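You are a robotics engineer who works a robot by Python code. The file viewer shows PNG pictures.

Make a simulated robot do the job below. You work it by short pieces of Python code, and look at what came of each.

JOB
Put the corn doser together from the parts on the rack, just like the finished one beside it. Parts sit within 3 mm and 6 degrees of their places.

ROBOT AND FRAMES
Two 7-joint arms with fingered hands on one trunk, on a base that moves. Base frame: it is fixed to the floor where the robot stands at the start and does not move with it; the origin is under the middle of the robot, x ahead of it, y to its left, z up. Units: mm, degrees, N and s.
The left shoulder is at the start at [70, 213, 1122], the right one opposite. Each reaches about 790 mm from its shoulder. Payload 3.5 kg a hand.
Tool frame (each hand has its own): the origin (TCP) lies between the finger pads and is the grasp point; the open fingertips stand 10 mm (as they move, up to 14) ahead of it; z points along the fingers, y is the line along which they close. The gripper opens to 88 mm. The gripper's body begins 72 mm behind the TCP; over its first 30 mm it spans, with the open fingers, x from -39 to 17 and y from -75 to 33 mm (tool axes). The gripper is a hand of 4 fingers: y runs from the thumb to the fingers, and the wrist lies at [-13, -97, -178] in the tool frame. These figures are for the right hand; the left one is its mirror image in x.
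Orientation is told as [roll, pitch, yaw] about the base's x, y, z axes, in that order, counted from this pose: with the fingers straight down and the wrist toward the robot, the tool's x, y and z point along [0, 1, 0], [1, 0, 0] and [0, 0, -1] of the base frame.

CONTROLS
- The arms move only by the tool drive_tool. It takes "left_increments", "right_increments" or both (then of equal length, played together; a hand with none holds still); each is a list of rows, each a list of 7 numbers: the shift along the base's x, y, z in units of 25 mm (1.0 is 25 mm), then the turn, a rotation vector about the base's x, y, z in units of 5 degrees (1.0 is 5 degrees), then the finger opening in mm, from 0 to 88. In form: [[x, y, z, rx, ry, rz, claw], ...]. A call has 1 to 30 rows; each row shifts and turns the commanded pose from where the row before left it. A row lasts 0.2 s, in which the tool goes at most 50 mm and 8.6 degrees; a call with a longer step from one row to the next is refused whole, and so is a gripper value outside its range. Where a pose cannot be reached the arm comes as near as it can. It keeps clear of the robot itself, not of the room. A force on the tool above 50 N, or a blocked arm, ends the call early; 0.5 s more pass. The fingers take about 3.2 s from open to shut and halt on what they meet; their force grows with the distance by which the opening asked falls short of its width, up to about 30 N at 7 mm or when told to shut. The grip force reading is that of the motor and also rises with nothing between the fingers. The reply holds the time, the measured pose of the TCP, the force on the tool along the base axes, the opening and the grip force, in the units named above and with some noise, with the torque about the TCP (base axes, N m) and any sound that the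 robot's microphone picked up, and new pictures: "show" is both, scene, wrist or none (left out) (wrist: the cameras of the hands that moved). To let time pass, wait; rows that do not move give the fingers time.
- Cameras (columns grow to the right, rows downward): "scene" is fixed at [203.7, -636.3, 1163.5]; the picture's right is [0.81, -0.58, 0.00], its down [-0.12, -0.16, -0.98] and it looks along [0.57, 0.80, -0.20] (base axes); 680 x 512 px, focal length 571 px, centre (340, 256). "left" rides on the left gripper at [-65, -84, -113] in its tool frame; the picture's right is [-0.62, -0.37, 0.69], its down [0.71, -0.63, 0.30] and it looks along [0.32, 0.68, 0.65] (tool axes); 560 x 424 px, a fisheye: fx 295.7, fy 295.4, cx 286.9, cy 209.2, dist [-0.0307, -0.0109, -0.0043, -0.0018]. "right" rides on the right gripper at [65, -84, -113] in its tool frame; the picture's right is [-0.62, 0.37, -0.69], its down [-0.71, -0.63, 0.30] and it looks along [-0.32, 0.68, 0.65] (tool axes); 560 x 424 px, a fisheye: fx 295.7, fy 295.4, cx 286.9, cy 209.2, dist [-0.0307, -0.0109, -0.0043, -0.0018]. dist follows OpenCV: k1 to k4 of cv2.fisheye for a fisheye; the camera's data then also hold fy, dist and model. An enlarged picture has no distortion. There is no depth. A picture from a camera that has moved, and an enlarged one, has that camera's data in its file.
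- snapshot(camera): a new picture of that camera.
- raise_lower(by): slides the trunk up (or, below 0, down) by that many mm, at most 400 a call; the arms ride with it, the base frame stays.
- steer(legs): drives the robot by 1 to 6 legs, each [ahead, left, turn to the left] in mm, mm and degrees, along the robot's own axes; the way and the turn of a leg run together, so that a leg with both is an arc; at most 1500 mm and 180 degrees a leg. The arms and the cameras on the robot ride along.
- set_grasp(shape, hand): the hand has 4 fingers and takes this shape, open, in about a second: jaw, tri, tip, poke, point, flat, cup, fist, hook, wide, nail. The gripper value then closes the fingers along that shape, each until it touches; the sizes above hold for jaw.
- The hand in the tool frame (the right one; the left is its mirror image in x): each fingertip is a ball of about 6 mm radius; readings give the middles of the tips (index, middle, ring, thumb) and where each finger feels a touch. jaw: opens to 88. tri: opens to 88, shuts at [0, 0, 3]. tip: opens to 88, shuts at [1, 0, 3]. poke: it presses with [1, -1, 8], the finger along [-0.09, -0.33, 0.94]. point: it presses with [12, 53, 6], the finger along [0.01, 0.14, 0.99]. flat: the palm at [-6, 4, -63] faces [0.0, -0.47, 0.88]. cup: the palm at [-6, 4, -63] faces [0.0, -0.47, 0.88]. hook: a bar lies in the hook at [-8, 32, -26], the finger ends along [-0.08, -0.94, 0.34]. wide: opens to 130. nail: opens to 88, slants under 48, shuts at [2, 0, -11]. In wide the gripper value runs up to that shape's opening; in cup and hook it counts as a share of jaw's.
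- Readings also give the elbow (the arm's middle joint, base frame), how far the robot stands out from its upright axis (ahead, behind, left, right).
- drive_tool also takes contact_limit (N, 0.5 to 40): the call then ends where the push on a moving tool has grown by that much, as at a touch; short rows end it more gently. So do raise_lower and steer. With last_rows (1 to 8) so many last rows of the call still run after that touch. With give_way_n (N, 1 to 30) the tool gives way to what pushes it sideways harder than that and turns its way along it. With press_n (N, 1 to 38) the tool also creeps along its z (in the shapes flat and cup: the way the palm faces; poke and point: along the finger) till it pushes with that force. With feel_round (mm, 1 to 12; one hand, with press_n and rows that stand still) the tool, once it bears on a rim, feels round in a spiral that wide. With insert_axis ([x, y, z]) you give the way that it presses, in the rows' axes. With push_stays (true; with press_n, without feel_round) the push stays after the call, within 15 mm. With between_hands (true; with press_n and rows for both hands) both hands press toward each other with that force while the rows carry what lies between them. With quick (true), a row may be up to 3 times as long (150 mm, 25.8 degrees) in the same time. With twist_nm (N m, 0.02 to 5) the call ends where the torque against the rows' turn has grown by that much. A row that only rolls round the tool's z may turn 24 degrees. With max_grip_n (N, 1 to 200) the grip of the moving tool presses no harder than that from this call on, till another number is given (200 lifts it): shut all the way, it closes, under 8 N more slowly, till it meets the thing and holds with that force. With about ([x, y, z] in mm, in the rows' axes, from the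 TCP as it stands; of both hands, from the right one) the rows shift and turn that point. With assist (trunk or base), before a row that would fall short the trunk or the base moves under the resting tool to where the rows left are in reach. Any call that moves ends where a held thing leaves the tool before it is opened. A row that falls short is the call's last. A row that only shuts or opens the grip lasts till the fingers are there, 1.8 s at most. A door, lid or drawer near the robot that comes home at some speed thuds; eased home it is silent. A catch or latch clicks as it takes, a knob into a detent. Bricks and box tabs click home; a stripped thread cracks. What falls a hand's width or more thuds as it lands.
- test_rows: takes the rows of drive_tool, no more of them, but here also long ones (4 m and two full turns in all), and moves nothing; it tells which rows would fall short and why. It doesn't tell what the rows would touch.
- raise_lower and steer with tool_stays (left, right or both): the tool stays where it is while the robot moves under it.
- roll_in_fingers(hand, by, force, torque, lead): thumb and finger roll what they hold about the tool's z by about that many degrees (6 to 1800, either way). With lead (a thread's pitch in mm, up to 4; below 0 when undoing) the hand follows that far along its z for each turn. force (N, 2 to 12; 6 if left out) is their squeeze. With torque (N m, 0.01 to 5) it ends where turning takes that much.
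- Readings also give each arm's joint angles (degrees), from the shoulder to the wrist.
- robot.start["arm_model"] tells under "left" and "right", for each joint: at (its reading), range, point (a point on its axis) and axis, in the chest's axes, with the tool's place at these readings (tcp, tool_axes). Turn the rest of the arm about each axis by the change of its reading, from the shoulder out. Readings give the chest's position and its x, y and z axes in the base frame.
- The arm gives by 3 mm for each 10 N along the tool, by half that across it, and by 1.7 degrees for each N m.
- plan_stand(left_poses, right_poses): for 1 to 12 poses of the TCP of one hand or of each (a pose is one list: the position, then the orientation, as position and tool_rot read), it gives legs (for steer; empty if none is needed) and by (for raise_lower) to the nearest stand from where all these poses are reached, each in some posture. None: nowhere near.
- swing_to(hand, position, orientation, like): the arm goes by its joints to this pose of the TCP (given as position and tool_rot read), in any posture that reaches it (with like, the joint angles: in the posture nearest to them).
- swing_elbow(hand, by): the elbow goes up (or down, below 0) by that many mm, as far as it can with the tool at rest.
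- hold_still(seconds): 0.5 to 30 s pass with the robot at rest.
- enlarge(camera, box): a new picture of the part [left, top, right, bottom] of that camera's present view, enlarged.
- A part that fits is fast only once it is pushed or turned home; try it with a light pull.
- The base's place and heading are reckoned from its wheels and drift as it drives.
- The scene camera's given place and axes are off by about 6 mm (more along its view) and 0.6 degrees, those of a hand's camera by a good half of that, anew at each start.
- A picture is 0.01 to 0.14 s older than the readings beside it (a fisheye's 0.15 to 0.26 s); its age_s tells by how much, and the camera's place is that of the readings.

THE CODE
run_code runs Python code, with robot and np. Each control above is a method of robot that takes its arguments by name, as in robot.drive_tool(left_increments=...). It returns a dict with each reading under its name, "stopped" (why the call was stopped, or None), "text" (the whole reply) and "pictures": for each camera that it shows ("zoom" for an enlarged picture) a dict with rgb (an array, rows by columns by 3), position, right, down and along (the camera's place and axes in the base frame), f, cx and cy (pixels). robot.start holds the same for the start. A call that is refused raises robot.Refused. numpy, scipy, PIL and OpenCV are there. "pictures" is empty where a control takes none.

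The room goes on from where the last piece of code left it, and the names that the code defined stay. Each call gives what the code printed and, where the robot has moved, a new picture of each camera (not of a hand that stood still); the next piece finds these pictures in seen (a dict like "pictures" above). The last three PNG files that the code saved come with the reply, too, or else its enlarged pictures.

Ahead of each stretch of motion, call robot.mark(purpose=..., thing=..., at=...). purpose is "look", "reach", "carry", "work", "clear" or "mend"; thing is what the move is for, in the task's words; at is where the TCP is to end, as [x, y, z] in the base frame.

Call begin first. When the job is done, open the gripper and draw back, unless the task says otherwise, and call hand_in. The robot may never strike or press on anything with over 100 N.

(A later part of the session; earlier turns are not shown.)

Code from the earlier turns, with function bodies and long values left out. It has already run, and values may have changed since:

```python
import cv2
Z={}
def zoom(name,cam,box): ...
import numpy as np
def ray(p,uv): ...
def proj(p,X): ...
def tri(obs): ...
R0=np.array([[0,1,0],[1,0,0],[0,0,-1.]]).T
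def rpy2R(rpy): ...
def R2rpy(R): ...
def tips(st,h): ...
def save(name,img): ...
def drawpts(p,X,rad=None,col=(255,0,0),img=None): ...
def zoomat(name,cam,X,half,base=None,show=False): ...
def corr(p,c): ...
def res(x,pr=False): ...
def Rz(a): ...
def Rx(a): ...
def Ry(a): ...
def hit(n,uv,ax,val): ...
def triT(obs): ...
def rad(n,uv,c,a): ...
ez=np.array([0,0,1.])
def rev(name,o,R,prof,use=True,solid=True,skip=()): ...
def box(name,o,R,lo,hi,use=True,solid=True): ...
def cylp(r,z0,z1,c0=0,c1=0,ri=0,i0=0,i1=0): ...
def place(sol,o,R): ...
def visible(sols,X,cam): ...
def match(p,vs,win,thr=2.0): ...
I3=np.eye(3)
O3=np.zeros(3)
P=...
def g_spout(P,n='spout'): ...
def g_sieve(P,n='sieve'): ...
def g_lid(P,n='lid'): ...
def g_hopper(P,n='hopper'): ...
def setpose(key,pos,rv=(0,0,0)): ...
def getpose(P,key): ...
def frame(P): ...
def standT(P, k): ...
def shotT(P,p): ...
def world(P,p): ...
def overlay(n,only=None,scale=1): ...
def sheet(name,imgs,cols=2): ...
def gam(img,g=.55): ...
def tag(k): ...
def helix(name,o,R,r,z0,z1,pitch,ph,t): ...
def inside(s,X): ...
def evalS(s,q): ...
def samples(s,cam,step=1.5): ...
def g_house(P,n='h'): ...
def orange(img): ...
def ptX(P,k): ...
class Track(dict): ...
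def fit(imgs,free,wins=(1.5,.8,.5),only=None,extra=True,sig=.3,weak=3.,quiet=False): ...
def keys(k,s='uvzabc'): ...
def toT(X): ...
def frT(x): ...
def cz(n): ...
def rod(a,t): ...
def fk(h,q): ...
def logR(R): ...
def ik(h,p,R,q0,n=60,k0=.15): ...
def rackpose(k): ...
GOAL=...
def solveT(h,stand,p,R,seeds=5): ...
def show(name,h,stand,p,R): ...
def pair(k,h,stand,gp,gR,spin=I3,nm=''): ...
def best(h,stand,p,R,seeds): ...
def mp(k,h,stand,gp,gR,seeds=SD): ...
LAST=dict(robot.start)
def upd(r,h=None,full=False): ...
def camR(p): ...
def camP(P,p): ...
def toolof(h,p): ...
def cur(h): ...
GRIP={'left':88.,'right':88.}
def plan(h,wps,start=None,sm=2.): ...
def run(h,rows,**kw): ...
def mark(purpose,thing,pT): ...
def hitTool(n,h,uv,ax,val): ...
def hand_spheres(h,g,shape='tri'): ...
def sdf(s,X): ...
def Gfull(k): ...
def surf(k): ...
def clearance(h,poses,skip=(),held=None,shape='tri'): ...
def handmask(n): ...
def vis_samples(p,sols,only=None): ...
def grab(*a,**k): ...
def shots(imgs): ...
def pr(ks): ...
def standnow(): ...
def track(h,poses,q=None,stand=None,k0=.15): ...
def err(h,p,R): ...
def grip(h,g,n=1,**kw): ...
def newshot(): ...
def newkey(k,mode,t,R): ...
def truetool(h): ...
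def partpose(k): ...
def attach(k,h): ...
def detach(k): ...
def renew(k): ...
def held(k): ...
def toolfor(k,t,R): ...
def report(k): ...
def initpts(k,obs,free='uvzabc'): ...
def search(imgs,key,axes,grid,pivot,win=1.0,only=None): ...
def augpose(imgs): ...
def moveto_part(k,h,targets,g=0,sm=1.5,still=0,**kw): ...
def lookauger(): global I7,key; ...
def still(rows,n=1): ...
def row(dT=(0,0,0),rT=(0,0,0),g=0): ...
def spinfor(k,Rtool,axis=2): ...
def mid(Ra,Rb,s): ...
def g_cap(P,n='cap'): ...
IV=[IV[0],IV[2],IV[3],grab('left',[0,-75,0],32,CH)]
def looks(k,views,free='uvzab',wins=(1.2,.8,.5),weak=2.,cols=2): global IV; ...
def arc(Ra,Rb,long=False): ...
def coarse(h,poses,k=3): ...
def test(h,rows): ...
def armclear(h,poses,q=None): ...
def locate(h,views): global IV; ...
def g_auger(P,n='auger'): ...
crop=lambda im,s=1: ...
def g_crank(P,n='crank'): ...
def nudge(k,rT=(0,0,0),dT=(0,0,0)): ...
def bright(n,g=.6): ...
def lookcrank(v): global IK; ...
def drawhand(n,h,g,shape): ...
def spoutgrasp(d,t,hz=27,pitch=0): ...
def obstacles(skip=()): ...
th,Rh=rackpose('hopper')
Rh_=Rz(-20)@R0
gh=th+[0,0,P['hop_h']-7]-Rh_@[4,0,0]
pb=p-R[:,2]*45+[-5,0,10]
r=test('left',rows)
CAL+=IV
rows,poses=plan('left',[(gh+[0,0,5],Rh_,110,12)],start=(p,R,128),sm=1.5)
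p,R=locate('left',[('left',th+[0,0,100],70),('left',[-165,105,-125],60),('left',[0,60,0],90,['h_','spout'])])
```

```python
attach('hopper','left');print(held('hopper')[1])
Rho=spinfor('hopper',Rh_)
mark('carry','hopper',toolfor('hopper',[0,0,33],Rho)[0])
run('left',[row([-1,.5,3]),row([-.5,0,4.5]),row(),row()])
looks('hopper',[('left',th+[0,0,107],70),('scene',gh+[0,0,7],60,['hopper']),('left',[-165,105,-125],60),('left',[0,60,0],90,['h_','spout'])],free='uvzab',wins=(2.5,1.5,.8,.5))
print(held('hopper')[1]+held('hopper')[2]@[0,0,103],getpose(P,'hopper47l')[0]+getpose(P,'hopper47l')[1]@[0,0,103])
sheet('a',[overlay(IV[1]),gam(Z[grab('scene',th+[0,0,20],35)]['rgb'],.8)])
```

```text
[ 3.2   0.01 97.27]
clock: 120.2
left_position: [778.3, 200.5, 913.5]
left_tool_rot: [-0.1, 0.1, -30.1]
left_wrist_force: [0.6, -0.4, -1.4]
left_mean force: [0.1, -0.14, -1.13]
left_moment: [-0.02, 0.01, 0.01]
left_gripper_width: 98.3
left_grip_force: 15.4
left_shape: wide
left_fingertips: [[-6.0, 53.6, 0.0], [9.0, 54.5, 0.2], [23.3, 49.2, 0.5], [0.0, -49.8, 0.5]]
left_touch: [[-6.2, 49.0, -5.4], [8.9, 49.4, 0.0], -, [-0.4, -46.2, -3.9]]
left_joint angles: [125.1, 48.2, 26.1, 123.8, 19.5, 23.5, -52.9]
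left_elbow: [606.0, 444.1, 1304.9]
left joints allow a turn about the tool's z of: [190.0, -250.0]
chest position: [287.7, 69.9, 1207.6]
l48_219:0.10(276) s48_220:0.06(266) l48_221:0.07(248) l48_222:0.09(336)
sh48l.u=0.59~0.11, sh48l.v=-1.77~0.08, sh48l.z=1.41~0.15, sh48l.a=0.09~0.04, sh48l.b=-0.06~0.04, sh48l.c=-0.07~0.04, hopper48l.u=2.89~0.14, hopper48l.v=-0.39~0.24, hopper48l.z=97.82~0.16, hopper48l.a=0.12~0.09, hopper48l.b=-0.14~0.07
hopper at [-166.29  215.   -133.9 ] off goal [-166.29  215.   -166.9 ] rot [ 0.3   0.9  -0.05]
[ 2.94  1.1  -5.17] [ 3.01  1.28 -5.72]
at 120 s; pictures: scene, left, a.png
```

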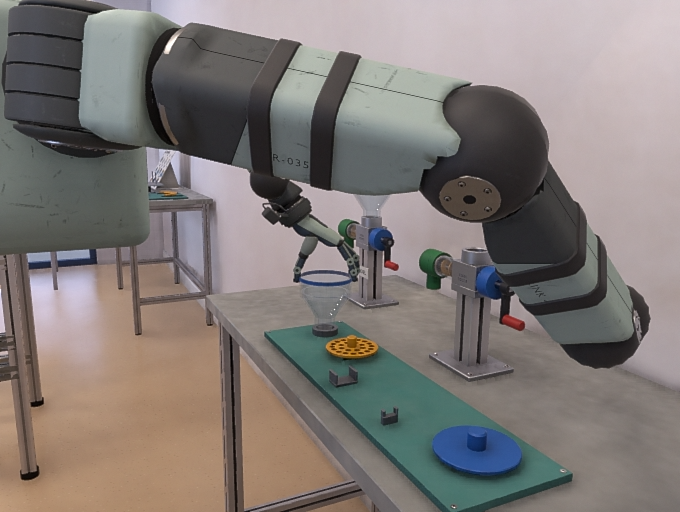

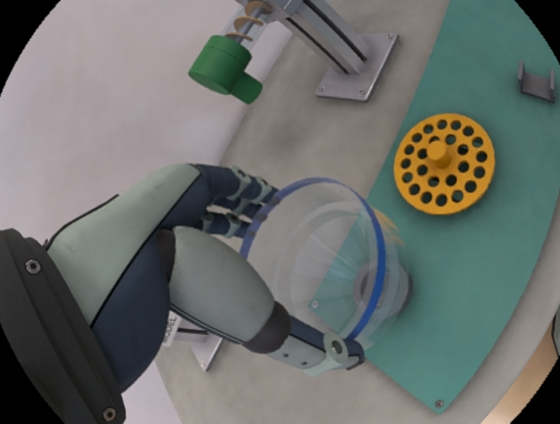

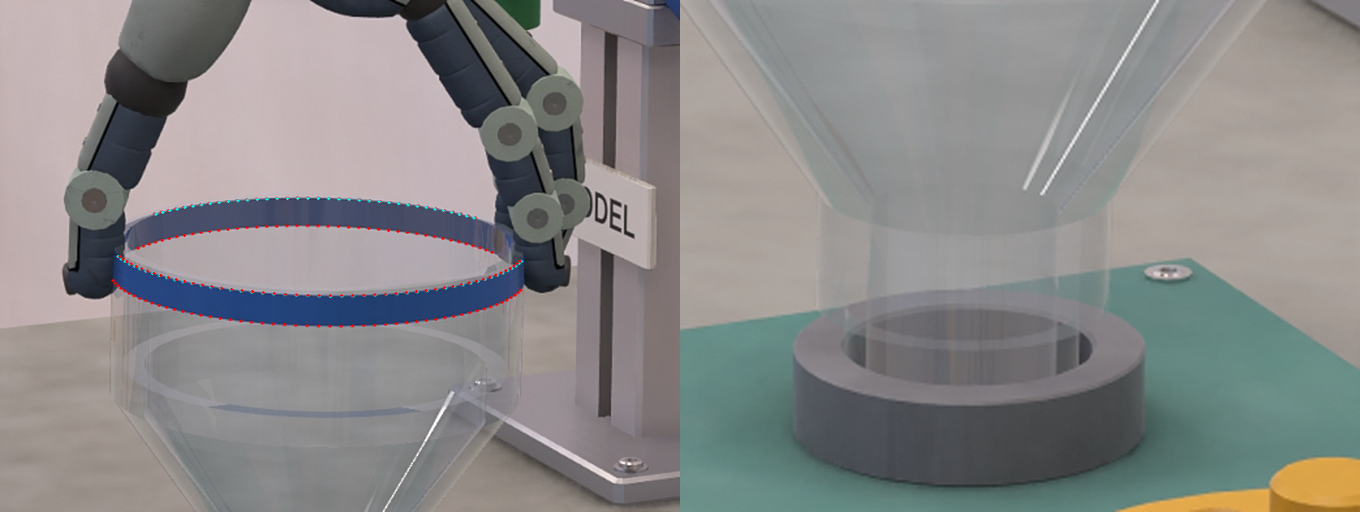

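```python
p0,Rc=truetool('left');p1,R1=toolfor('hopper',[0,0,56],Rho)
rows,poses=plan('left',[(p0+[0,0,18],Rc,0,9),(p0+[25,-25,150],R1,0,28),(p1+[-55,70,22],R1,0,28),(p1+[0,0,18],R1,0,22),(p1,R1,0,9)],start=(p0,Rc,0),sm=3)
clearance('left',[(a,b,97) for a,b,c in poses],held=held('hopper'),shape='jaw');armclear('left',poses);r=test('left',rows);assert 'every row' in r['text']
run('left',still(rows,2))
HH=['hopper','h_sock','h_blk','cap','spout']
VH=[('left',[0,0,130],80,HH),('right',[0,0,155],70,['hopper']),('right',[0,0,45],50,HH),('left',[0,30,20],75,HH)]
looks('hopper',VH,free='uvzab',wins=(3,2,1.5,.8,.5))
a=grab('scene',[0,0,58],32);b=grab('right',[0,0,58],32);sheet('b',[gam(Z[n]['rgb'],1) for n in(a,b)])
```

```text
89:hring/-1:hring 90:hring/-1:hring 95:hring/1:hring 104:hring/11:hring 101:spout/28:hring 97:spout/51:hring 97:spout/78:hring 103:spout/100:spout 110:spout/99:spout 115:spout/96:spout 116:spout/89:spout 119:spout/75:spout 124:h_sock/67:spout 121:h_sock/63:spout 121:h_sock/62:spout 122:h_sock/48:h_sock 122:h_sock/35:h_sock 121:h_sock/31:h_sock 120:h_sock/29:h_sock 116:h_sock/24:h_sock 110:h_sock/18:h_sock 106:h_sock/13:h_sock 104:h_sock/12:h_sock
margins [20, 20, 20, 20, 19, 19, 19, 20, 21, 24, 28, 31, 31, 31, 31, 32, 33, 34, 30, 28, 28, 28, 28] end [122.   5.  59.  69.  48. -11. -38.]
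arm 212:Mlid 212:Mlid 212:Mlid 213:Mlid 213:Mlid 216:Mlid 221:Mlid 229:Mlid 238:Mlid 246:Mlid 254:Mlid 262:Mlid 272:Mlid 284:Mlid 292:h_sock 285:h_sock 277:h_sock 269:h_sock 261:h_sock 254:h_sock 247:h_sock 243:h_sock 242:h_sock
22 rows: every row is in reach
clock: 125.9
left_position: [903.3, -39.9, 1106.1]
left_tool_rot: [0.6, -0.8, -30.1]
left_wrist_force: [0.0, 0.2, -1.5]
left_mean force: [0.09, -0.14, -1.04]
left_moment: [0.01, 0.04, 0.0]
left_gripper_width: 86.4
left_grip_force: 15.7
left_shape: wide
left_fingertips: [[-4.9, 53.9, -0.7], [9.0, 54.5, 0.2], [22.6, 49.2, 1.5], [-0.8, -50.4, 0.8]]
left_touch: [[-5.3, 50.1, -4.0], [9.4, 49.7, -0.3], [21.9, 45.7, -0.1], [0.0, -44.7, -6.0]]
left_joint angles: [129.2, 1.2, 45.0, 73.2, 35.0, -16.8, -26.4]
left_elbow: [626.5, 212.8, 1376.6]
left joints allow a turn about the tool's z of: [70.0, -40.0]
chest position: [288.3, 67.8, 1207.6]
l49_224:0.14(753) r49_225:0.01(269) r49_226:0.07(485) l49_227:0.09(605)
sh49l.u=0.32~0.15, sh49l.v=-0.82~0.13, sh49l.z=0.34~0.15, sh49l.a=0.04~0.05, sh49l.b=-0.02~0.06, sh49l.c=-0.05~0.04, sh49r.u=1.19~0.20, sh49r.v=-0.40~0.26, sh49r.z=0.58~0.15, sh49r.a=0.03~0.04, sh49r.b=0.06~0.06, sh49r.c=-0.08~0.04, hopper49l.u=2.37~0.19, hopper49l.v=1.43~0.22, hopper49l.z=99.38~0.16, hopper49l.a=-0.62~0.11, hopper49l.b=-0.32~0.09
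hopper at [ 2.51 -1.79 55.41] off goal [ 2.51 -1.79 22.41] rot [-0.03 -0.64 -0.02]
at 126 s; pictures: scene, left, a.png, b.png
```

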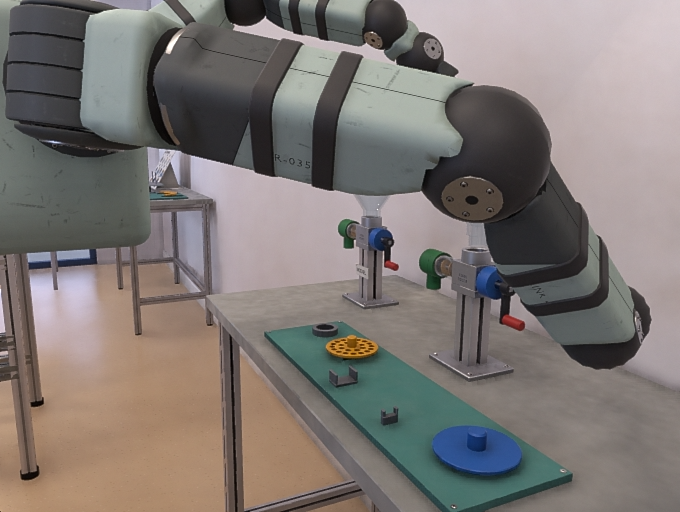

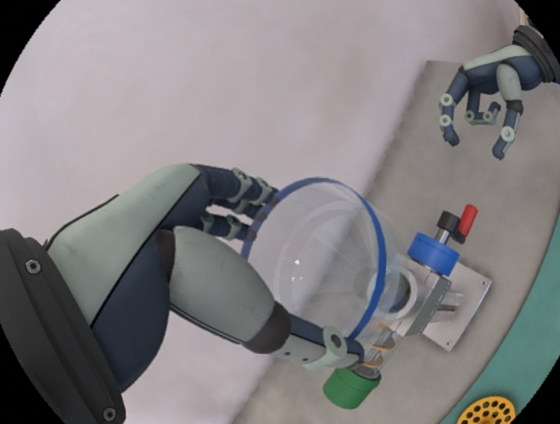

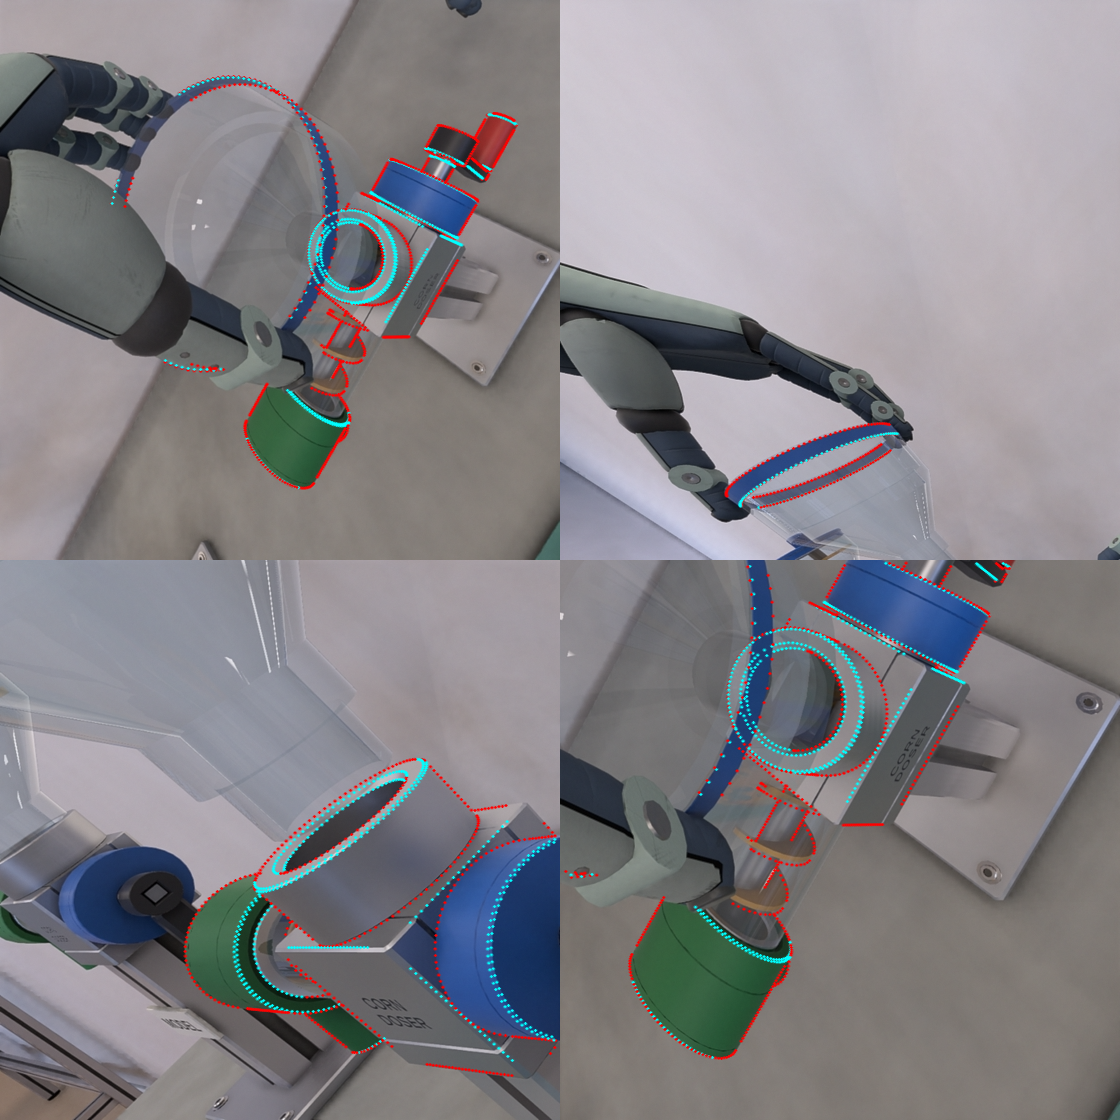

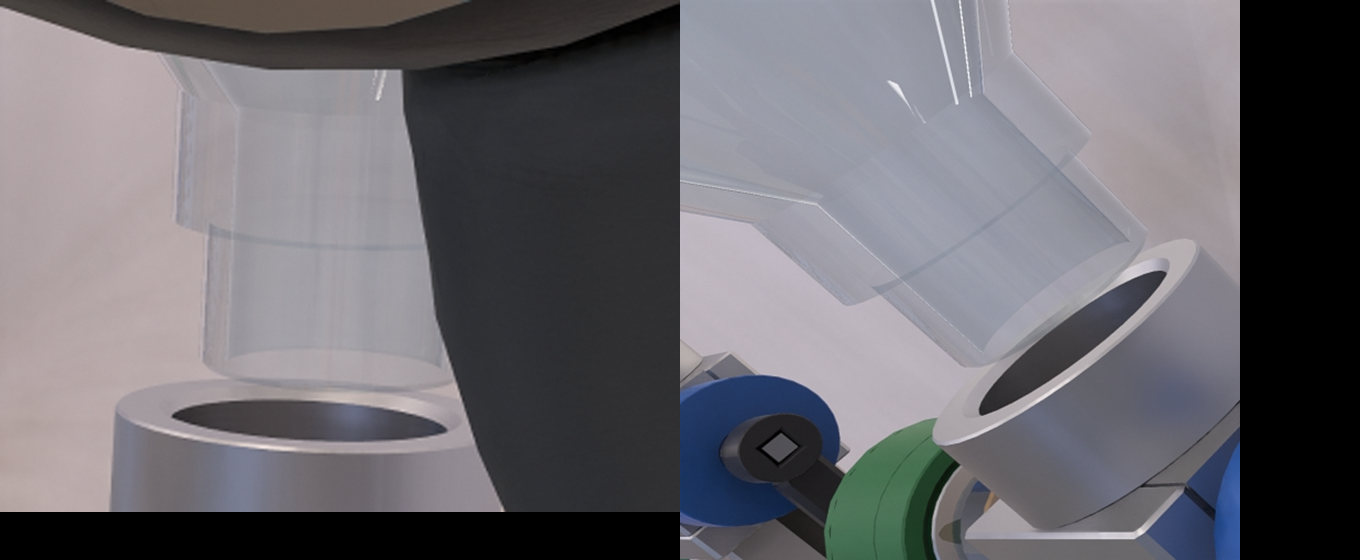

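```python
c0=np.array([0,0,0.])
for n,uvs in((a,[(204,345),(207,245),(176,210)]),(b,[(1138-680,218),(1085-680,165),(955-680,356),(880-680,292),(1085-680,126),(840-680,297)])):
    o=toT(cz(n)['position'])
    for uv in uvs:
        _,d=ray(cz(n),uv);d=d@frame(P)[1];m=np.cross(d,ez);m/=np.linalg.norm(m)
        t,R=partpose('hopper');print(n,uv,m,round(o@m,2),'rel. fit',round(rad(n,uv,t,R[:,2]),2) if False else round((o-t)@m,2))
print(hit(a,(330,368),1,-2))
```

```text
s49_228 (204, 345) [ 0.78 -0.62  0.  ] -12.86 rel. fit -15.94
s49_228 (207, 245) [ 0.78 -0.62  0.  ] -13.16 rel. fit -16.23
s49_228 (176, 210) [ 0.79 -0.62  0.  ] -17.02 rel. fit -20.1
r49_229 (458, 218) [ 0.92 -0.4   0.  ] 18.96 rel. fit 15.94
r49_229 (405, 165) [ 0.92 -0.4   0.  ] 18.74 rel. fit 15.73
r49_229 (275, 356) [ 0.96 -0.29  0.  ] -12.79 rel. fit -15.71
r49_229 (200, 292) [ 0.96 -0.29  0.  ] -13.15 rel. fit -16.07
r49_229 (405, 126) [ 0.91 -0.41  0.  ] 22.64 rel. fit 19.61
r49_229 (160, 297) [ 0.96 -0.27  0.  ] -17.0 rel. fit -19.9
[ 3.  -2.  49.7]
at 126 s; pictures: none, as the robot has not moved
```

```python
rows,poses=moveto_part('hopper','left',[([0,0,53,],Rho,2.2),([0,0,47],Rho,2.2),([0,0,34.5],Rho,3.5)],sm=.7)
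run('left',still(rows,2),contact_limit=4)
VH=[('left',[0,0,110],80,HH),('right',[0,0,125],55,['hopper']),('right',[0,0,25],50,HH),('left',[0,30,20],75,HH)]
looks('hopper',VH,free='uvzab',wins=(3,2,1.5,.8,.5));print(held('hopper')[1]+held('hopper')[2]@[0,0,103])
a=grab('scene',[0,0,50],32);b=grab('right',[0,0,50],32);sheet('a',[Z[a]['rgb'],Z[b]['rgb'],overlay(IV[0]),overlay(IV[1])])
```

```text
clock: 128.2
left_position: [902.4, -37.5, 1084.0]
left_tool_rot: [0.2, -0.4, -30.1]
left_wrist_force: [0.6, 0.2, 0.3]
left_mean force: [0.41, 0.11, -1.09]
left_moment: [-0.04, -0.04, 0.02]
left_gripper_width: 88.4
left_grip_force: 15.9
left_shape: wide
left_fingertips: [[-6.0, 51.8, -0.1], [8.8, 52.9, -0.1], [22.7, 48.1, 1.1], [1.3, -50.9, 1.4]]
left_touch: [[-6.9, 49.1, -5.2], [9.1, 49.4, 0.3], [21.0, 44.6, 0.9], [0.4, -46.9, -4.7]]
left_joint angles: [126.7, 2.3, 46.0, 73.9, 35.5, -14.5, -27.4]
left_elbow: [634.1, 218.0, 1369.7]
left joints allow a turn about the tool's z of: [70.0, -40.0]
chest position: [288.4, 67.6, 1207.2]
l50_230:0.13(780) r50_231:0.08(275) r50_232:0.06(513) l50_233:0.09(627)
sh50l.u=0.56~0.13, sh50l.v=0.75~0.11, sh50l.z=0.18~0.13, sh50l.a=0.04~0.05, sh50l.b=-0.06~0.06, sh50l.c=-0.06~0.04, sh50r.u=1.24~0.18, sh50r.v=0.05~0.24, sh50r.z=0.62~0.14, sh50r.a=0.03~0.04, sh50r.b=0.08~0.05, sh50r.c=-0.08~0.03, hopper50l.u=1.19~0.16, hopper50l.v=0.77~0.17, hopper50l.z=99.24~0.14, hopper50l.a=-0.23~0.08, hopper50l.b=-0.60~0.08
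hopper at [-0.75  0.21 34.96] off goal [-0.75  0.21  1.96] rot [-0.82  0.09 -0.03]
[ 2.9   0.74 -3.74]
at 128 s; pictures: scene, left, a.png
```

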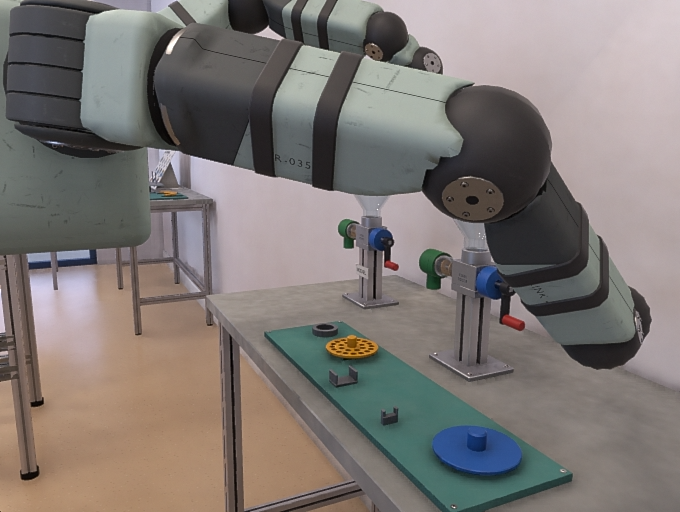

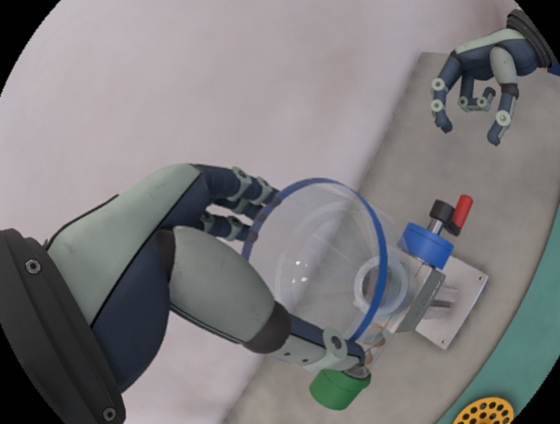

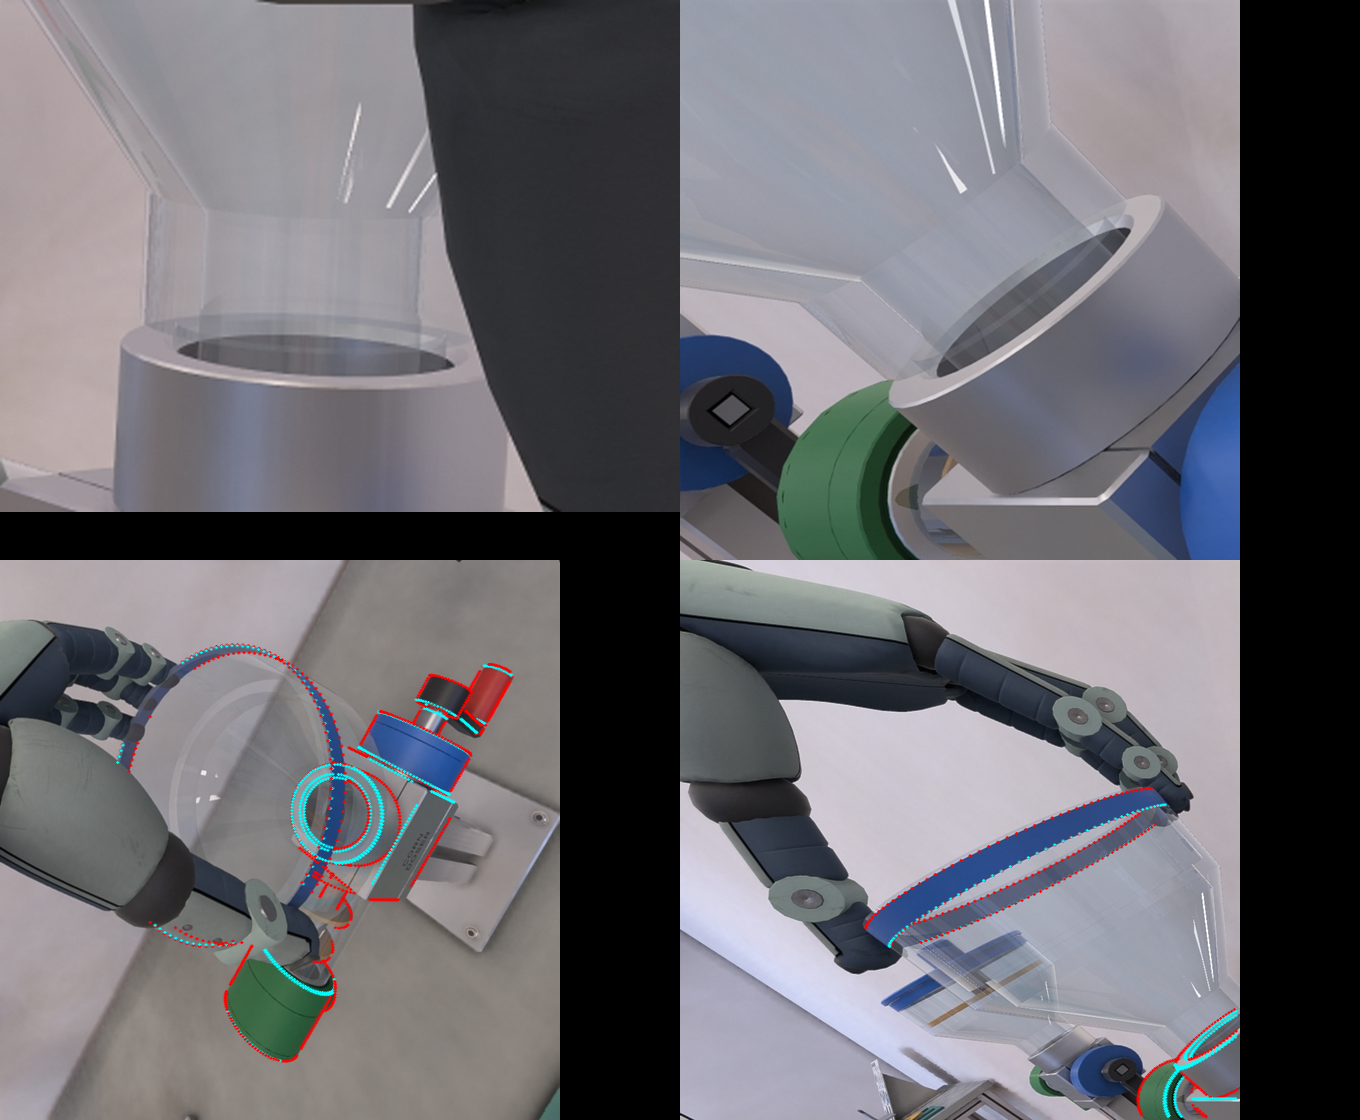

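```python
mark('work','hopper',toolfor('hopper',[0,0,33],Rho)[0])
run('left',[row([.5,-1.4,-1.5])]+[row([0,0,-1.6])]*4+[row()]*2,contact_limit=11)
looks('hopper',VH,free='uvzab',wins=(3,2,1.5,.8,.5));print(held('hopper')[1]+held('hopper')[2]@[0,0,103])
a=grab('scene',[0,0,50],32);sheet('a',[Z[a]['rgb'],overlay(IV[1])])
```

```text
clock: 129.8
left_position: [902.4, -39.0, 1081.9]
left_tool_rot: [0.2, -0.5, -30.2]
left_wrist_force: [-0.7, 1.3, 6.7]
left_mean force: [-0.07, 0.79, 7.32]
left_moment: [0.01, 0.0, -0.04]
left_gripper_width: 86.7
left_grip_force: 15.6
left_shape: wide
left_fingertips: [[-5.9, 53.6, 0.0], [9.0, 54.1, 0.2], [24.4, 49.8, 1.0], [-0.8, -50.6, 1.3]]
left_touch: [[-6.1, 50.0, -4.6], [9.2, 49.1, 0.9], [21.9, 44.5, -0.9], [1.2, -45.8, -5.1]]
left_joint angles: [126.1, 2.0, 45.8, 73.6, 35.2, -14.0, -27.3]
left_elbow: [634.5, 213.4, 1365.3]
left joints allow a turn about the tool's z of: [70.0, -40.0]
chest position: [287.8, 68.9, 1206.1]
l51_236:0.14(797) r51_237:0.09(269) r51_238:0.06(531) l51_239:0.10(628)
sh51l.u=-0.53~0.14, sh51l.v=-0.65~0.11, sh51l.z=0.20~0.13, sh51l.a=0.10~0.05, sh51l.b=-0.00~0.06, sh51l.c=-0.08~0.04, sh51r.u=-0.56~0.18, sh51r.v=0.30~0.24, sh51r.z=-0.21~0.14, sh51r.a=0.08~0.04, sh51r.b=0.04~0.06, sh51r.c=-0.05~0.03, hopper51l.u=2.68~0.17, hopper51l.v=0.86~0.17, hopper51l.z=98.74~0.14, hopper51l.a=0.36~0.09, hopper51l.b=0.80~0.08
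hopper at [-0.11 -0.   31.99] off goal [-0.11 -0.   -1.01] rot [-0.05 -0.05  0.06]
[ 2.96  1.48 -4.26]
at 130 s; pictures: scene, left, a.png
```

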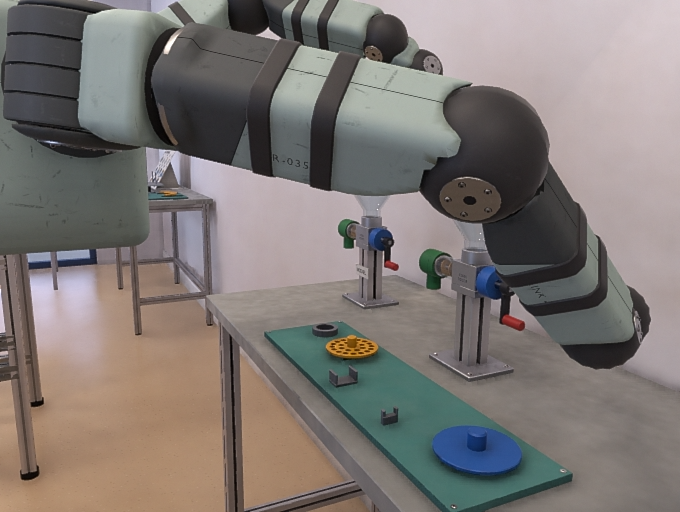

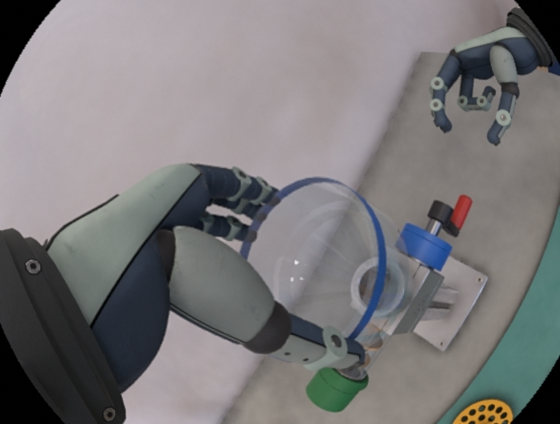

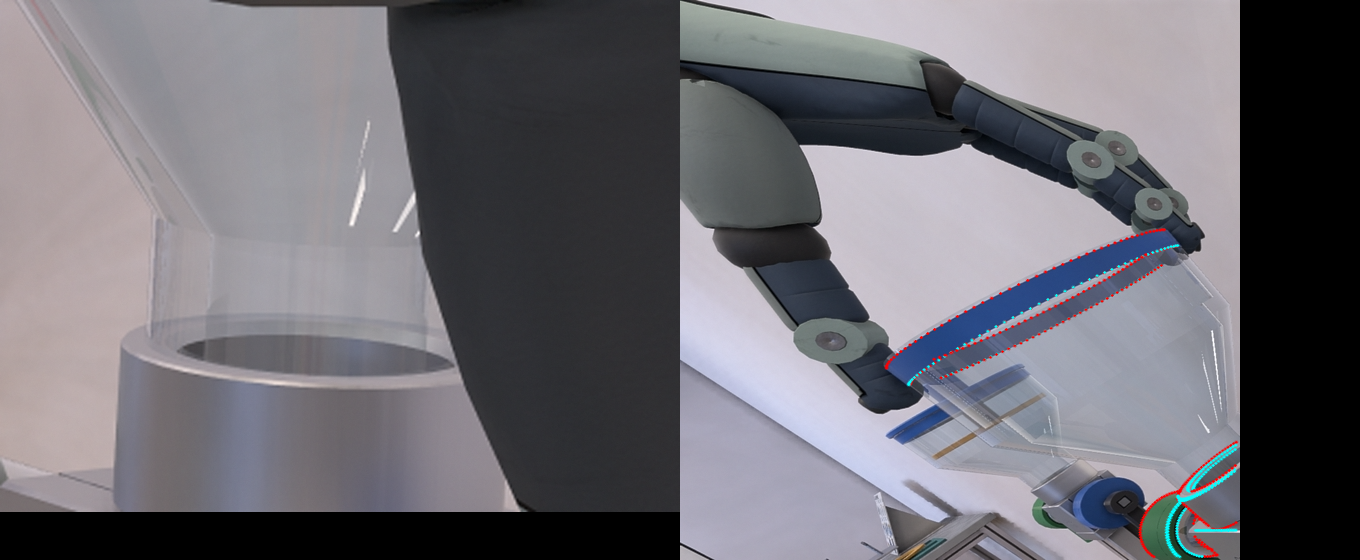

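```python
om=getpose(P,'M')[0]
m=grab('scene',om+[0,0,50],32,['Mh'],True)
sheet('a',[Z[a]['rgb'],Z[m]['rgb']])
def marks(n,c):
    img=Z[n]['rgb'].copy();o=toT(cz(n)['position']);d=c-o;s=np.cross(d,ez);s/=np.linalg.norm(s)
    for z in(44,58,59,60,61,62):
        uv=proj(cz(n),frT(np.array([c+[0,0,z]-s*21,c+[0,0,z]-s*(30 if z in(44,60) else 25)])))
        cv2.line(img,tuple(((uv[0]-.5)*16).astype(int)),tuple(((uv[1]-.5)*16).astype(int)),(255,0,0),1,cv2.LINE_AA,4)
    uv=proj(cz(n),frT(c+[0,0,55]-s*17))[0].astype(int)
    return cv2.resize(img[uv[1]-120:uv[1]+120,uv[0]-120:uv[0]+120],None,fx=2.5,fy=2.5,interpolation=cv2.INTER_CUBIC)
sheet('b',[marks(a,O3),marks(m,om)])
```

```text
at 130 s; pictures: a.png, b.png
```

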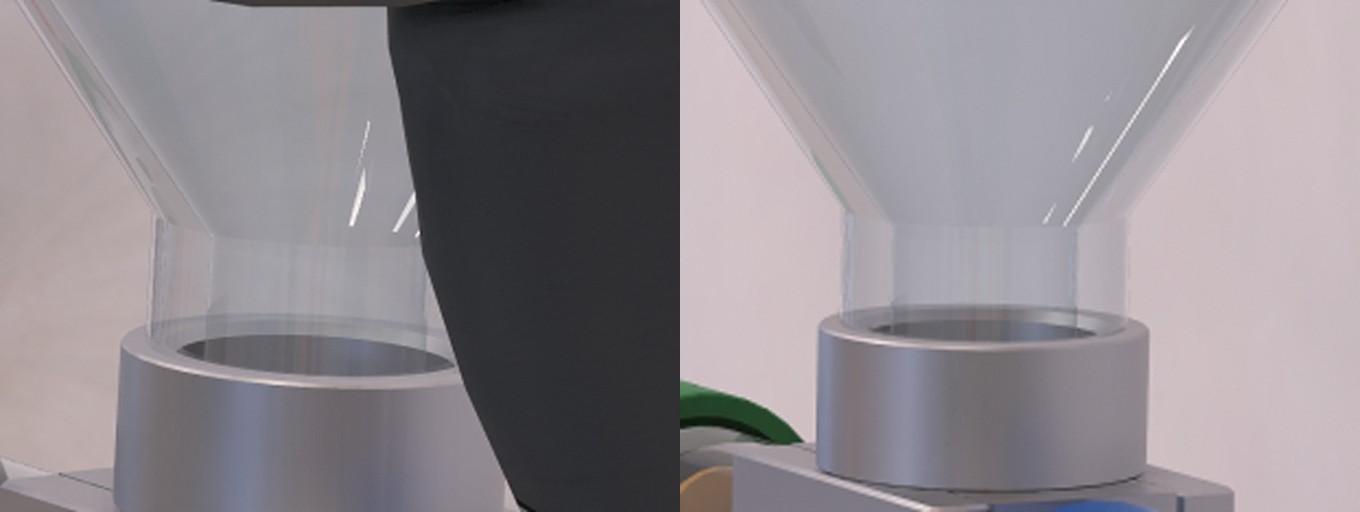

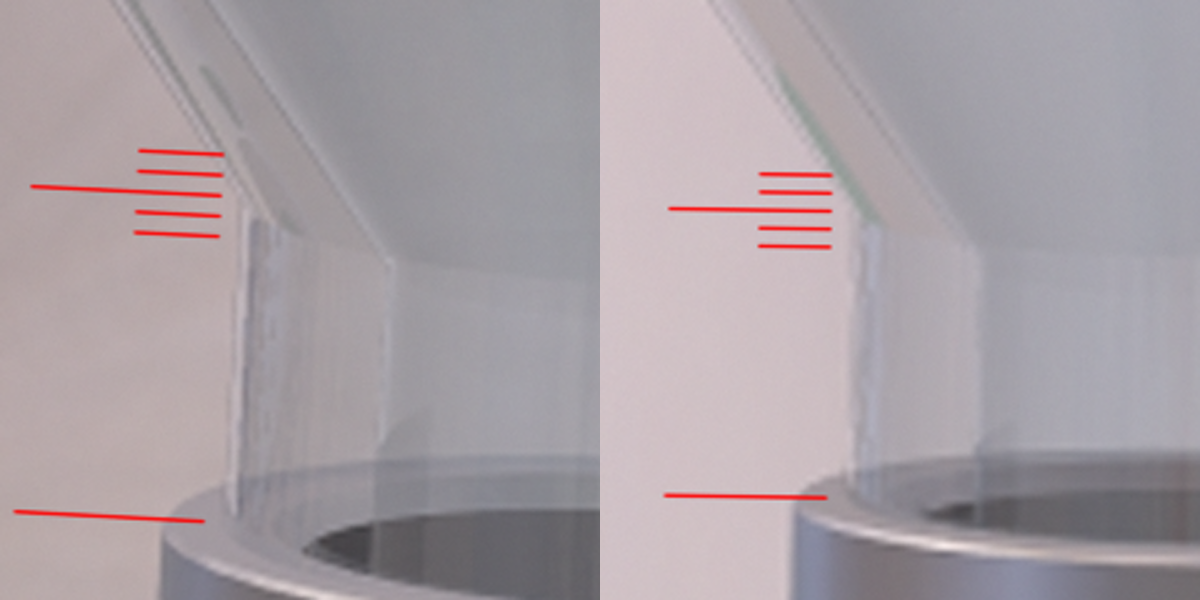

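```python
run('left',[row([0,0,-1.8])]*2+[row()]*2,contact_limit=9)
looks('hopper',VH,free='uvzab',wins=(2,1.5,.8,.5));print(held('hopper')[1]+held('hopper')[2]@[0,0,103]);save('a',overlay(IV[1]))
```

```text
clock: 130.8
left_position: [902.7, -39.0, 1081.5]
left_tool_rot: [0.1, -0.6, -30.2]
left_wrist_force: [-2.5, 2.4, 11.7]
left_mean force: [-2.79, 1.72, 12.07]
left_moment: [0.02, 0.06, -0.02]
left_gripper_width: 86.7
left_grip_force: 15.7
left_shape: wide
left_fingertips: [[-5.0, 53.4, -0.2], [9.0, 54.1, 0.2], [24.0, 48.2, 1.5], [-0.8, -50.6, 1.3]]
left_touch: [[-5.7, 49.5, -4.4], [8.8, 48.6, 0.0], [21.2, 45.0, 0.7], [-0.9, -45.6, -5.9]]
left_joint angles: [125.8, 1.9, 45.7, 73.2, 34.9, -14.0, -27.4]
left_elbow: [635.6, 210.5, 1362.3]
left joints allow a turn about the tool's z of: [70.0, -40.0]
chest position: [285.1, 69.7, 1207.4]
l52_242:0.13(790) r52_243:0.09(266) r52_244:0.06(537) l52_245:0.09(623)
sh52r.u=0.20~0.18, sh52r.v=-0.39~0.23, sh52r.z=-1.02~0.14, sh52r.a=-0.02~0.04, sh52r.b=0.03~0.06, sh52r.c=-0.01~0.03, sh52l.u=-0.38~0.13, sh52l.v=-0.67~0.11, sh52l.z=0.59~0.13, sh52l.a=0.07~0.05, sh52l.b=-0.03~0.06, sh52l.c=-0.10~0.04, hopper52l.u=2.58~0.16, hopper52l.v=0.12~0.17, hopper52l.z=98.46~0.13, hopper52l.a=0.24~0.08, hopper52l.b=0.05~0.08
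hopper at [-0.05 -0.06 31.95] off goal [-0.05 -0.06 -1.05] rot [ 0.    0.06 -0.04]
[ 2.76  1.19 -4.53]
at 131 s; pictures: scene, a.png
```

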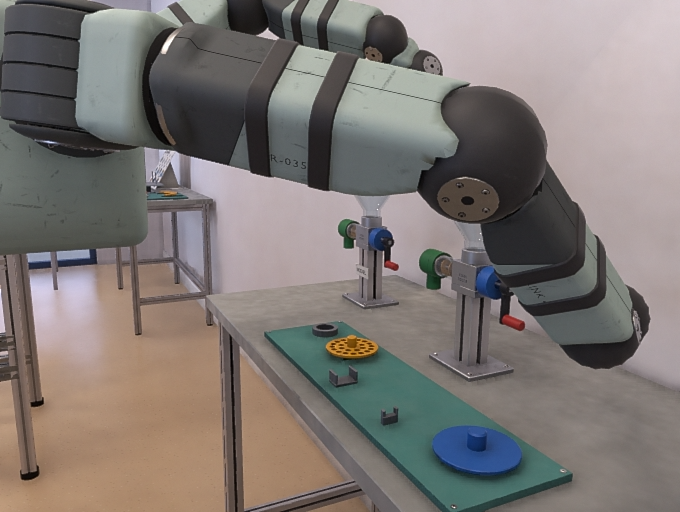

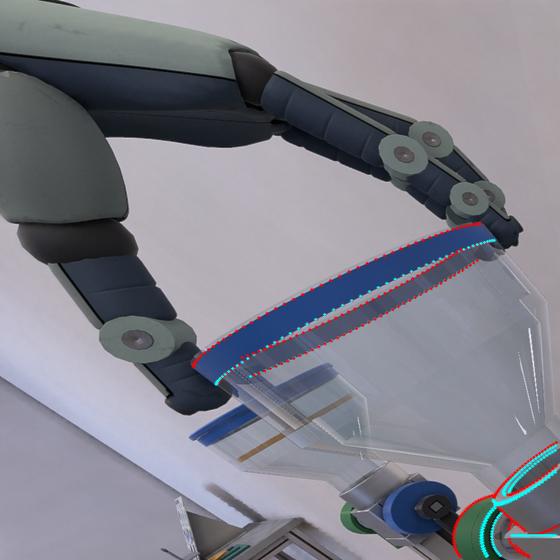

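```python
detach('hopper');GOAL['hopper']=(np.array([0,0,32.]),I3)
p,R=truetool('left')
mark('clear','hopper',p+[-30,20,40])
run('left',[row([0,0,3.5]),row([0,0,3.5]),row(g=112)])
p,R=cur('left');tv,Rv=rackpose('sieve');Rv_=Rz(-20)@R0;gv=tv+[0,0,16]-Rv_@[0,1,0]
rows,poses=plan('left',[(p+[0,0,28],R,112,14),(p+[-115,70,30],Rv_,88,32),(gv+[0,0,190],Rv_,88,36),(gv+[0,0,90],Rv_,88,36)],sm=2.5)
clearance('left',poses,shape='jaw');armclear('left',poses);r=test('left',rows);assert 'every row' in r['text']
mark('reach','yellow sieve',gv);run('left',rows)
upd(robot.set_grasp(shape='tri',hand='left'),'left');GRIP['left']=88.
p,R=locate('left',[('left',tv+[0,0,10],60),('left',[0,30,0],90,['h_','spout','cap']),('left',[-177,-236,-125],65)]);CAL+=IV
rows,poses=plan('left',[(gv+[0,0,20],Rv_,42,12),(gv,Rv_,28,8)],start=(p,R,87),sm=1.5);clearance('left',poses)
sheet('a',[overlay(n) for n in IV[:2]])
```

```text
clock: 133.1
left_position: [904.6, -38.7, 1080.7]
left_tool_rot: [0.2, -0.2, -30.1]
left_wrist_force: [-0.2, 0.6, -0.7]
left_moment: [0.01, 0.0, -0.02]
left_gripper_width: 111.9
left_grip_force: 0.1
left_shape: wide
left_fingertips: [[-5.0, 61.7, -4.8], [7.9, 63.0, -5.6], [23.7, 61.7, -7.7], [0.0, -61.8, -5.4]]
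left_joint angles: [126.2, 2.0, 45.7, 73.7, 35.2, -14.2, -27.2]
left_elbow: [636.5, 213.1, 1365.8]
left joints allow a turn about the tool's z of: [70.0, -40.0]
chest position: [287.6, 68.2, 1206.3]
-0:hopper_band 1:hopper_band 5:hopper_band 8:hopper_band 14:hopper_w 20:hopper_w 17:hopper_w 16:hopper_band 33:hopper_band 53:hopper_band 73:hopper_w 87:hopper_w 87:spout 82:spout 82:spout 82:spout
margins [25, 26, 26, 27, 31, 36, 35, 33, 32, 27, 21, 18, 18, 19, 20, 21] end [111.  35.  52. 123.  41.  31. -33.]
arm 124:hopper_band 126:hopper_band 134:hopper_band 146:hopper_band 157:hopper_band 169:hopper_band 184:hopper_band 201:hopper_band 211:hopper_band 214:hopper_band 213:hopper_band 210:hopper_band 203:hopper_band 195:hopper_band 192:hopper_band 192:hopper_band
15 rows: every row is in reach
clock: 137.0
left_position: [760.5, 93.9, 925.9]
left_tool_rot: [0.1, -0.2, -30.1]
left_wrist_force: [-0.3, 0.0, 0.1]
left_moment: [0.0, 0.01, -0.02]
left_gripper_width: 82.0
left_grip_force: 0.1
left_shape: wide
left_fingertips: [[-5.0, 50.0, 1.6], [9.3, 49.9, 2.8], [23.2, 50.7, 0.2], [-0.8, -49.5, 0.3]]
left_joint angles: [121.2, 25.4, 37.0, 123.9, 28.4, 29.6, -26.4]
left_elbow: [655.1, 331.2, 1329.2]
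left joints allow a turn about the tool's z of: [180.0, -240.0]
chest position: [287.8, 69.4, 1207.5]
clock: 137.9
left_position: [760.5, 93.9, 925.8]
left_tool_rot: [0.1, -0.2, -30.1]
left_wrist_force: [0.4, -0.8, 0.0]
left_moment: [-0.01, -0.01, -0.02]
left_gripper_width: 80.3
left_grip_force: 0.0
left_shape: tri
left_fingertips: [[-7.3, 48.3, 2.5], [6.4, 50.0, 3.1], [20.9, -5.7, -43.6], [-0.8, -49.5, 0.3]]
left_joint angles: [121.2, 25.4, 37.0, 123.9, 28.5, 29.6, -26.4]
left_elbow: [655.1, 331.2, 1329.2]
chest position: [287.9, 69.4, 1207.5]
l53_246:0.07(213) l53_247:0.09(516) l53_248:0.10(229)
sh53l.u=-0.46~0.07, sh53l.v=0.09~0.07, sh53l.z=0.19~0.14, sh53l.a=0.08~0.03, sh53l.b=0.02~0.04, sh53l.c=-0.07~0.02
tool [-165.78  103.59  -24.82] by readings [-165.9   104.42  -24.7 ]
82:spout 83:spout 76:sieve_k 68:sieve_k 60:sieve_k 51:sieve_k 43:sieve_k 35:sieve_k 28:sieve_k 20:sieve_k 14:sieve_k 9:sieve_k 5:sieve 3:sieve
at 138 s; pictures: scene, left, a.png
```

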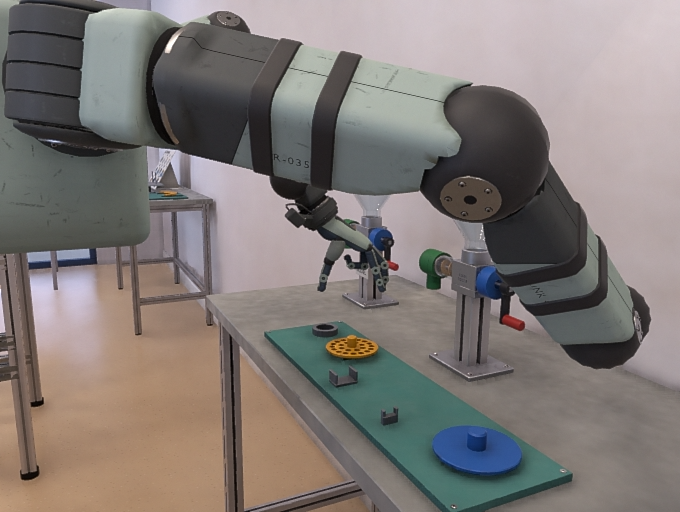

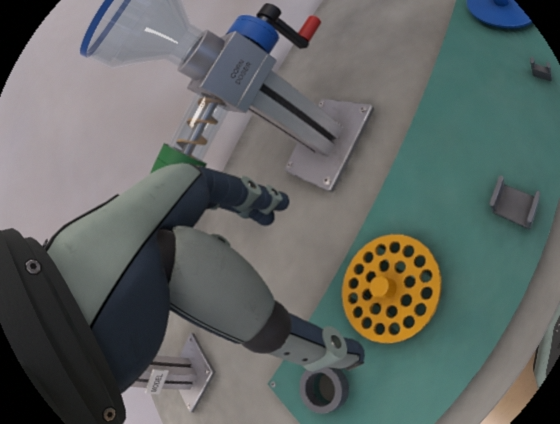

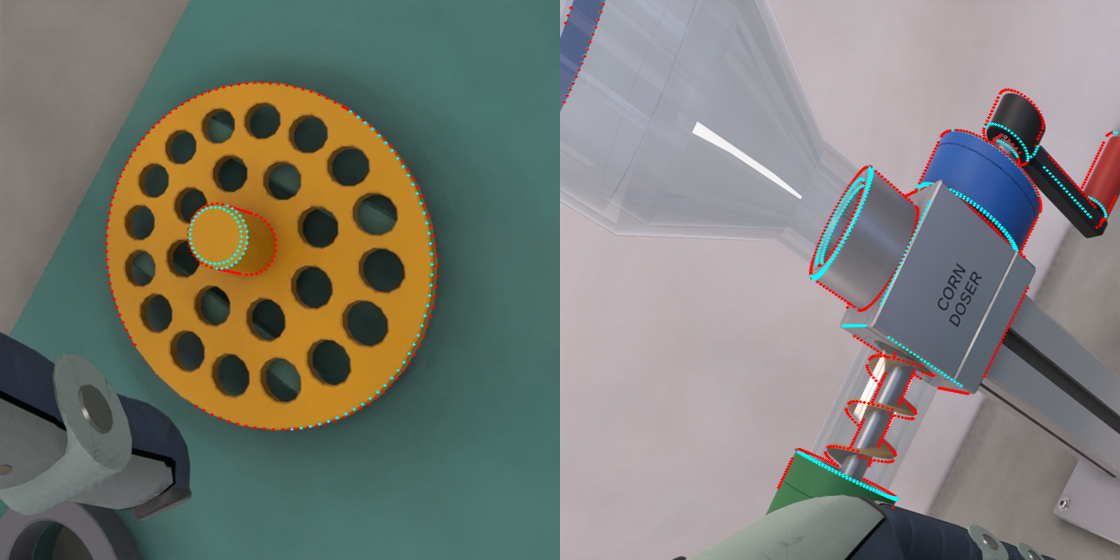

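```python
rows,poses=plan('left',[(gv+[0,0,20],Rv_,42,12),(gv+[0,0,.5],Rv_,28,8)],start=(p,R,87),sm=1.5)
run('left',rows)
p,R=cur('left');d=gv-p;print(d)
run('left',[row(np.clip(d,-2,2)*[1,1,.5],g=24)]+[row(g=0)]*3,max_grip_n=12)
newshot();newkey('sieve','house',*rackpose('sieve'))
looks('sieve',[('left',tv+[0,0,10],60,['sieve']),('scene',tv+[0,0,10],45,['sieve']),('left',[0,0,-10],70,['h_','spout','cap']),('left',[-177,-236,-125],65)],free='uvzab',wins=(2.5,1.5,.8,.5))
sheet('a',[drawpts(cz(n),tips(LAST,'left'),6,(0,255,0),overlay(n)) for n in IV[:2]])
```

```text
clock: 143.1
left_position: [759.6, 96.8, 835.5]
left_tool_rot: [-0.3, -0.2, -30.1]
left_wrist_force: [0.3, 0.0, -0.1]
left_moment: [-0.02, -0.01, 0.0]
left_gripper_width: 27.4
left_grip_force: 0.0
left_shape: tri
left_fingertips: [[-6.6, 20.5, 3.3], [7.7, 19.6, 2.7], [21.5, -7.0, -47.6], [-0.2, -20.5, 1.9]]
left_joint angles: [105.6, 23.7, 33.0, 115.1, 16.6, 37.0, -36.7]
left_elbow: [676.7, 324.1, 1255.3]
left joints allow a turn about the tool's z of: [190.0, -140.0]
chest position: [287.9, 69.8, 1206.2]
[-0.05 -0.93 -0.5 ]
clock: 145.4
left_position: [759.9, 95.1, 834.3]
left_tool_rot: [-0.3, -0.2, -30.1]
left_wrist_force: [0.9, 0.6, 0.1]
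left_mean force: [0.29, -0.01, -0.06]
left_moment: [-0.01, -0.01, 0.01]
left_gripper_width: 9.8
left_grip_force: 11.9
left_shape: tri
left_fingertips: [[-7.5, 9.0, 2.1], [7.0, 10.4, 2.9], [20.6, -5.5, -52.3], [-0.7, -12.3, 1.3]]
left_touch: [[-5.3, 6.2, 3.0], [4.0, 6.6, 4.8], -, [-0.2, -6.2, 2.1]]
left_joint angles: [105.5, 23.5, 33.1, 115.0, 16.7, 37.2, -36.6]
left_elbow: [676.6, 323.1, 1257.8]
left joints allow a turn about the tool's z of: [190.0, -140.0]
chest position: [288.0, 69.7, 1206.2]
Traceback (most recent call last):
  File "code26", line 72, in grab
    n=_grab(*a,**k);handmask(n);return n
  File "code21", line 27, in grab
    n=f'{cam[0]}{NS[0]}_{len(Z)}';z=zoomat(n,cam,frT(xT),half,CUR['pics'])
                                    ~~~~~~^^^^^^^^^^^^^^^^^^^^^^^^^^^^^^^^
  File "code8", line 12, in zoomat
    z=zoom(name,cam,[float(round(b)) for b in box]); z['cam']=cam
  File "code2", line 4, in zoom
    r=robot.enlarge(camera=cam,box=box)
Refused: -4.0 is not a number from 0 to 424
at 145 s; pictures: scene, left, 608_zoom.png, 609_zoom.png, 610_zoom.png
```

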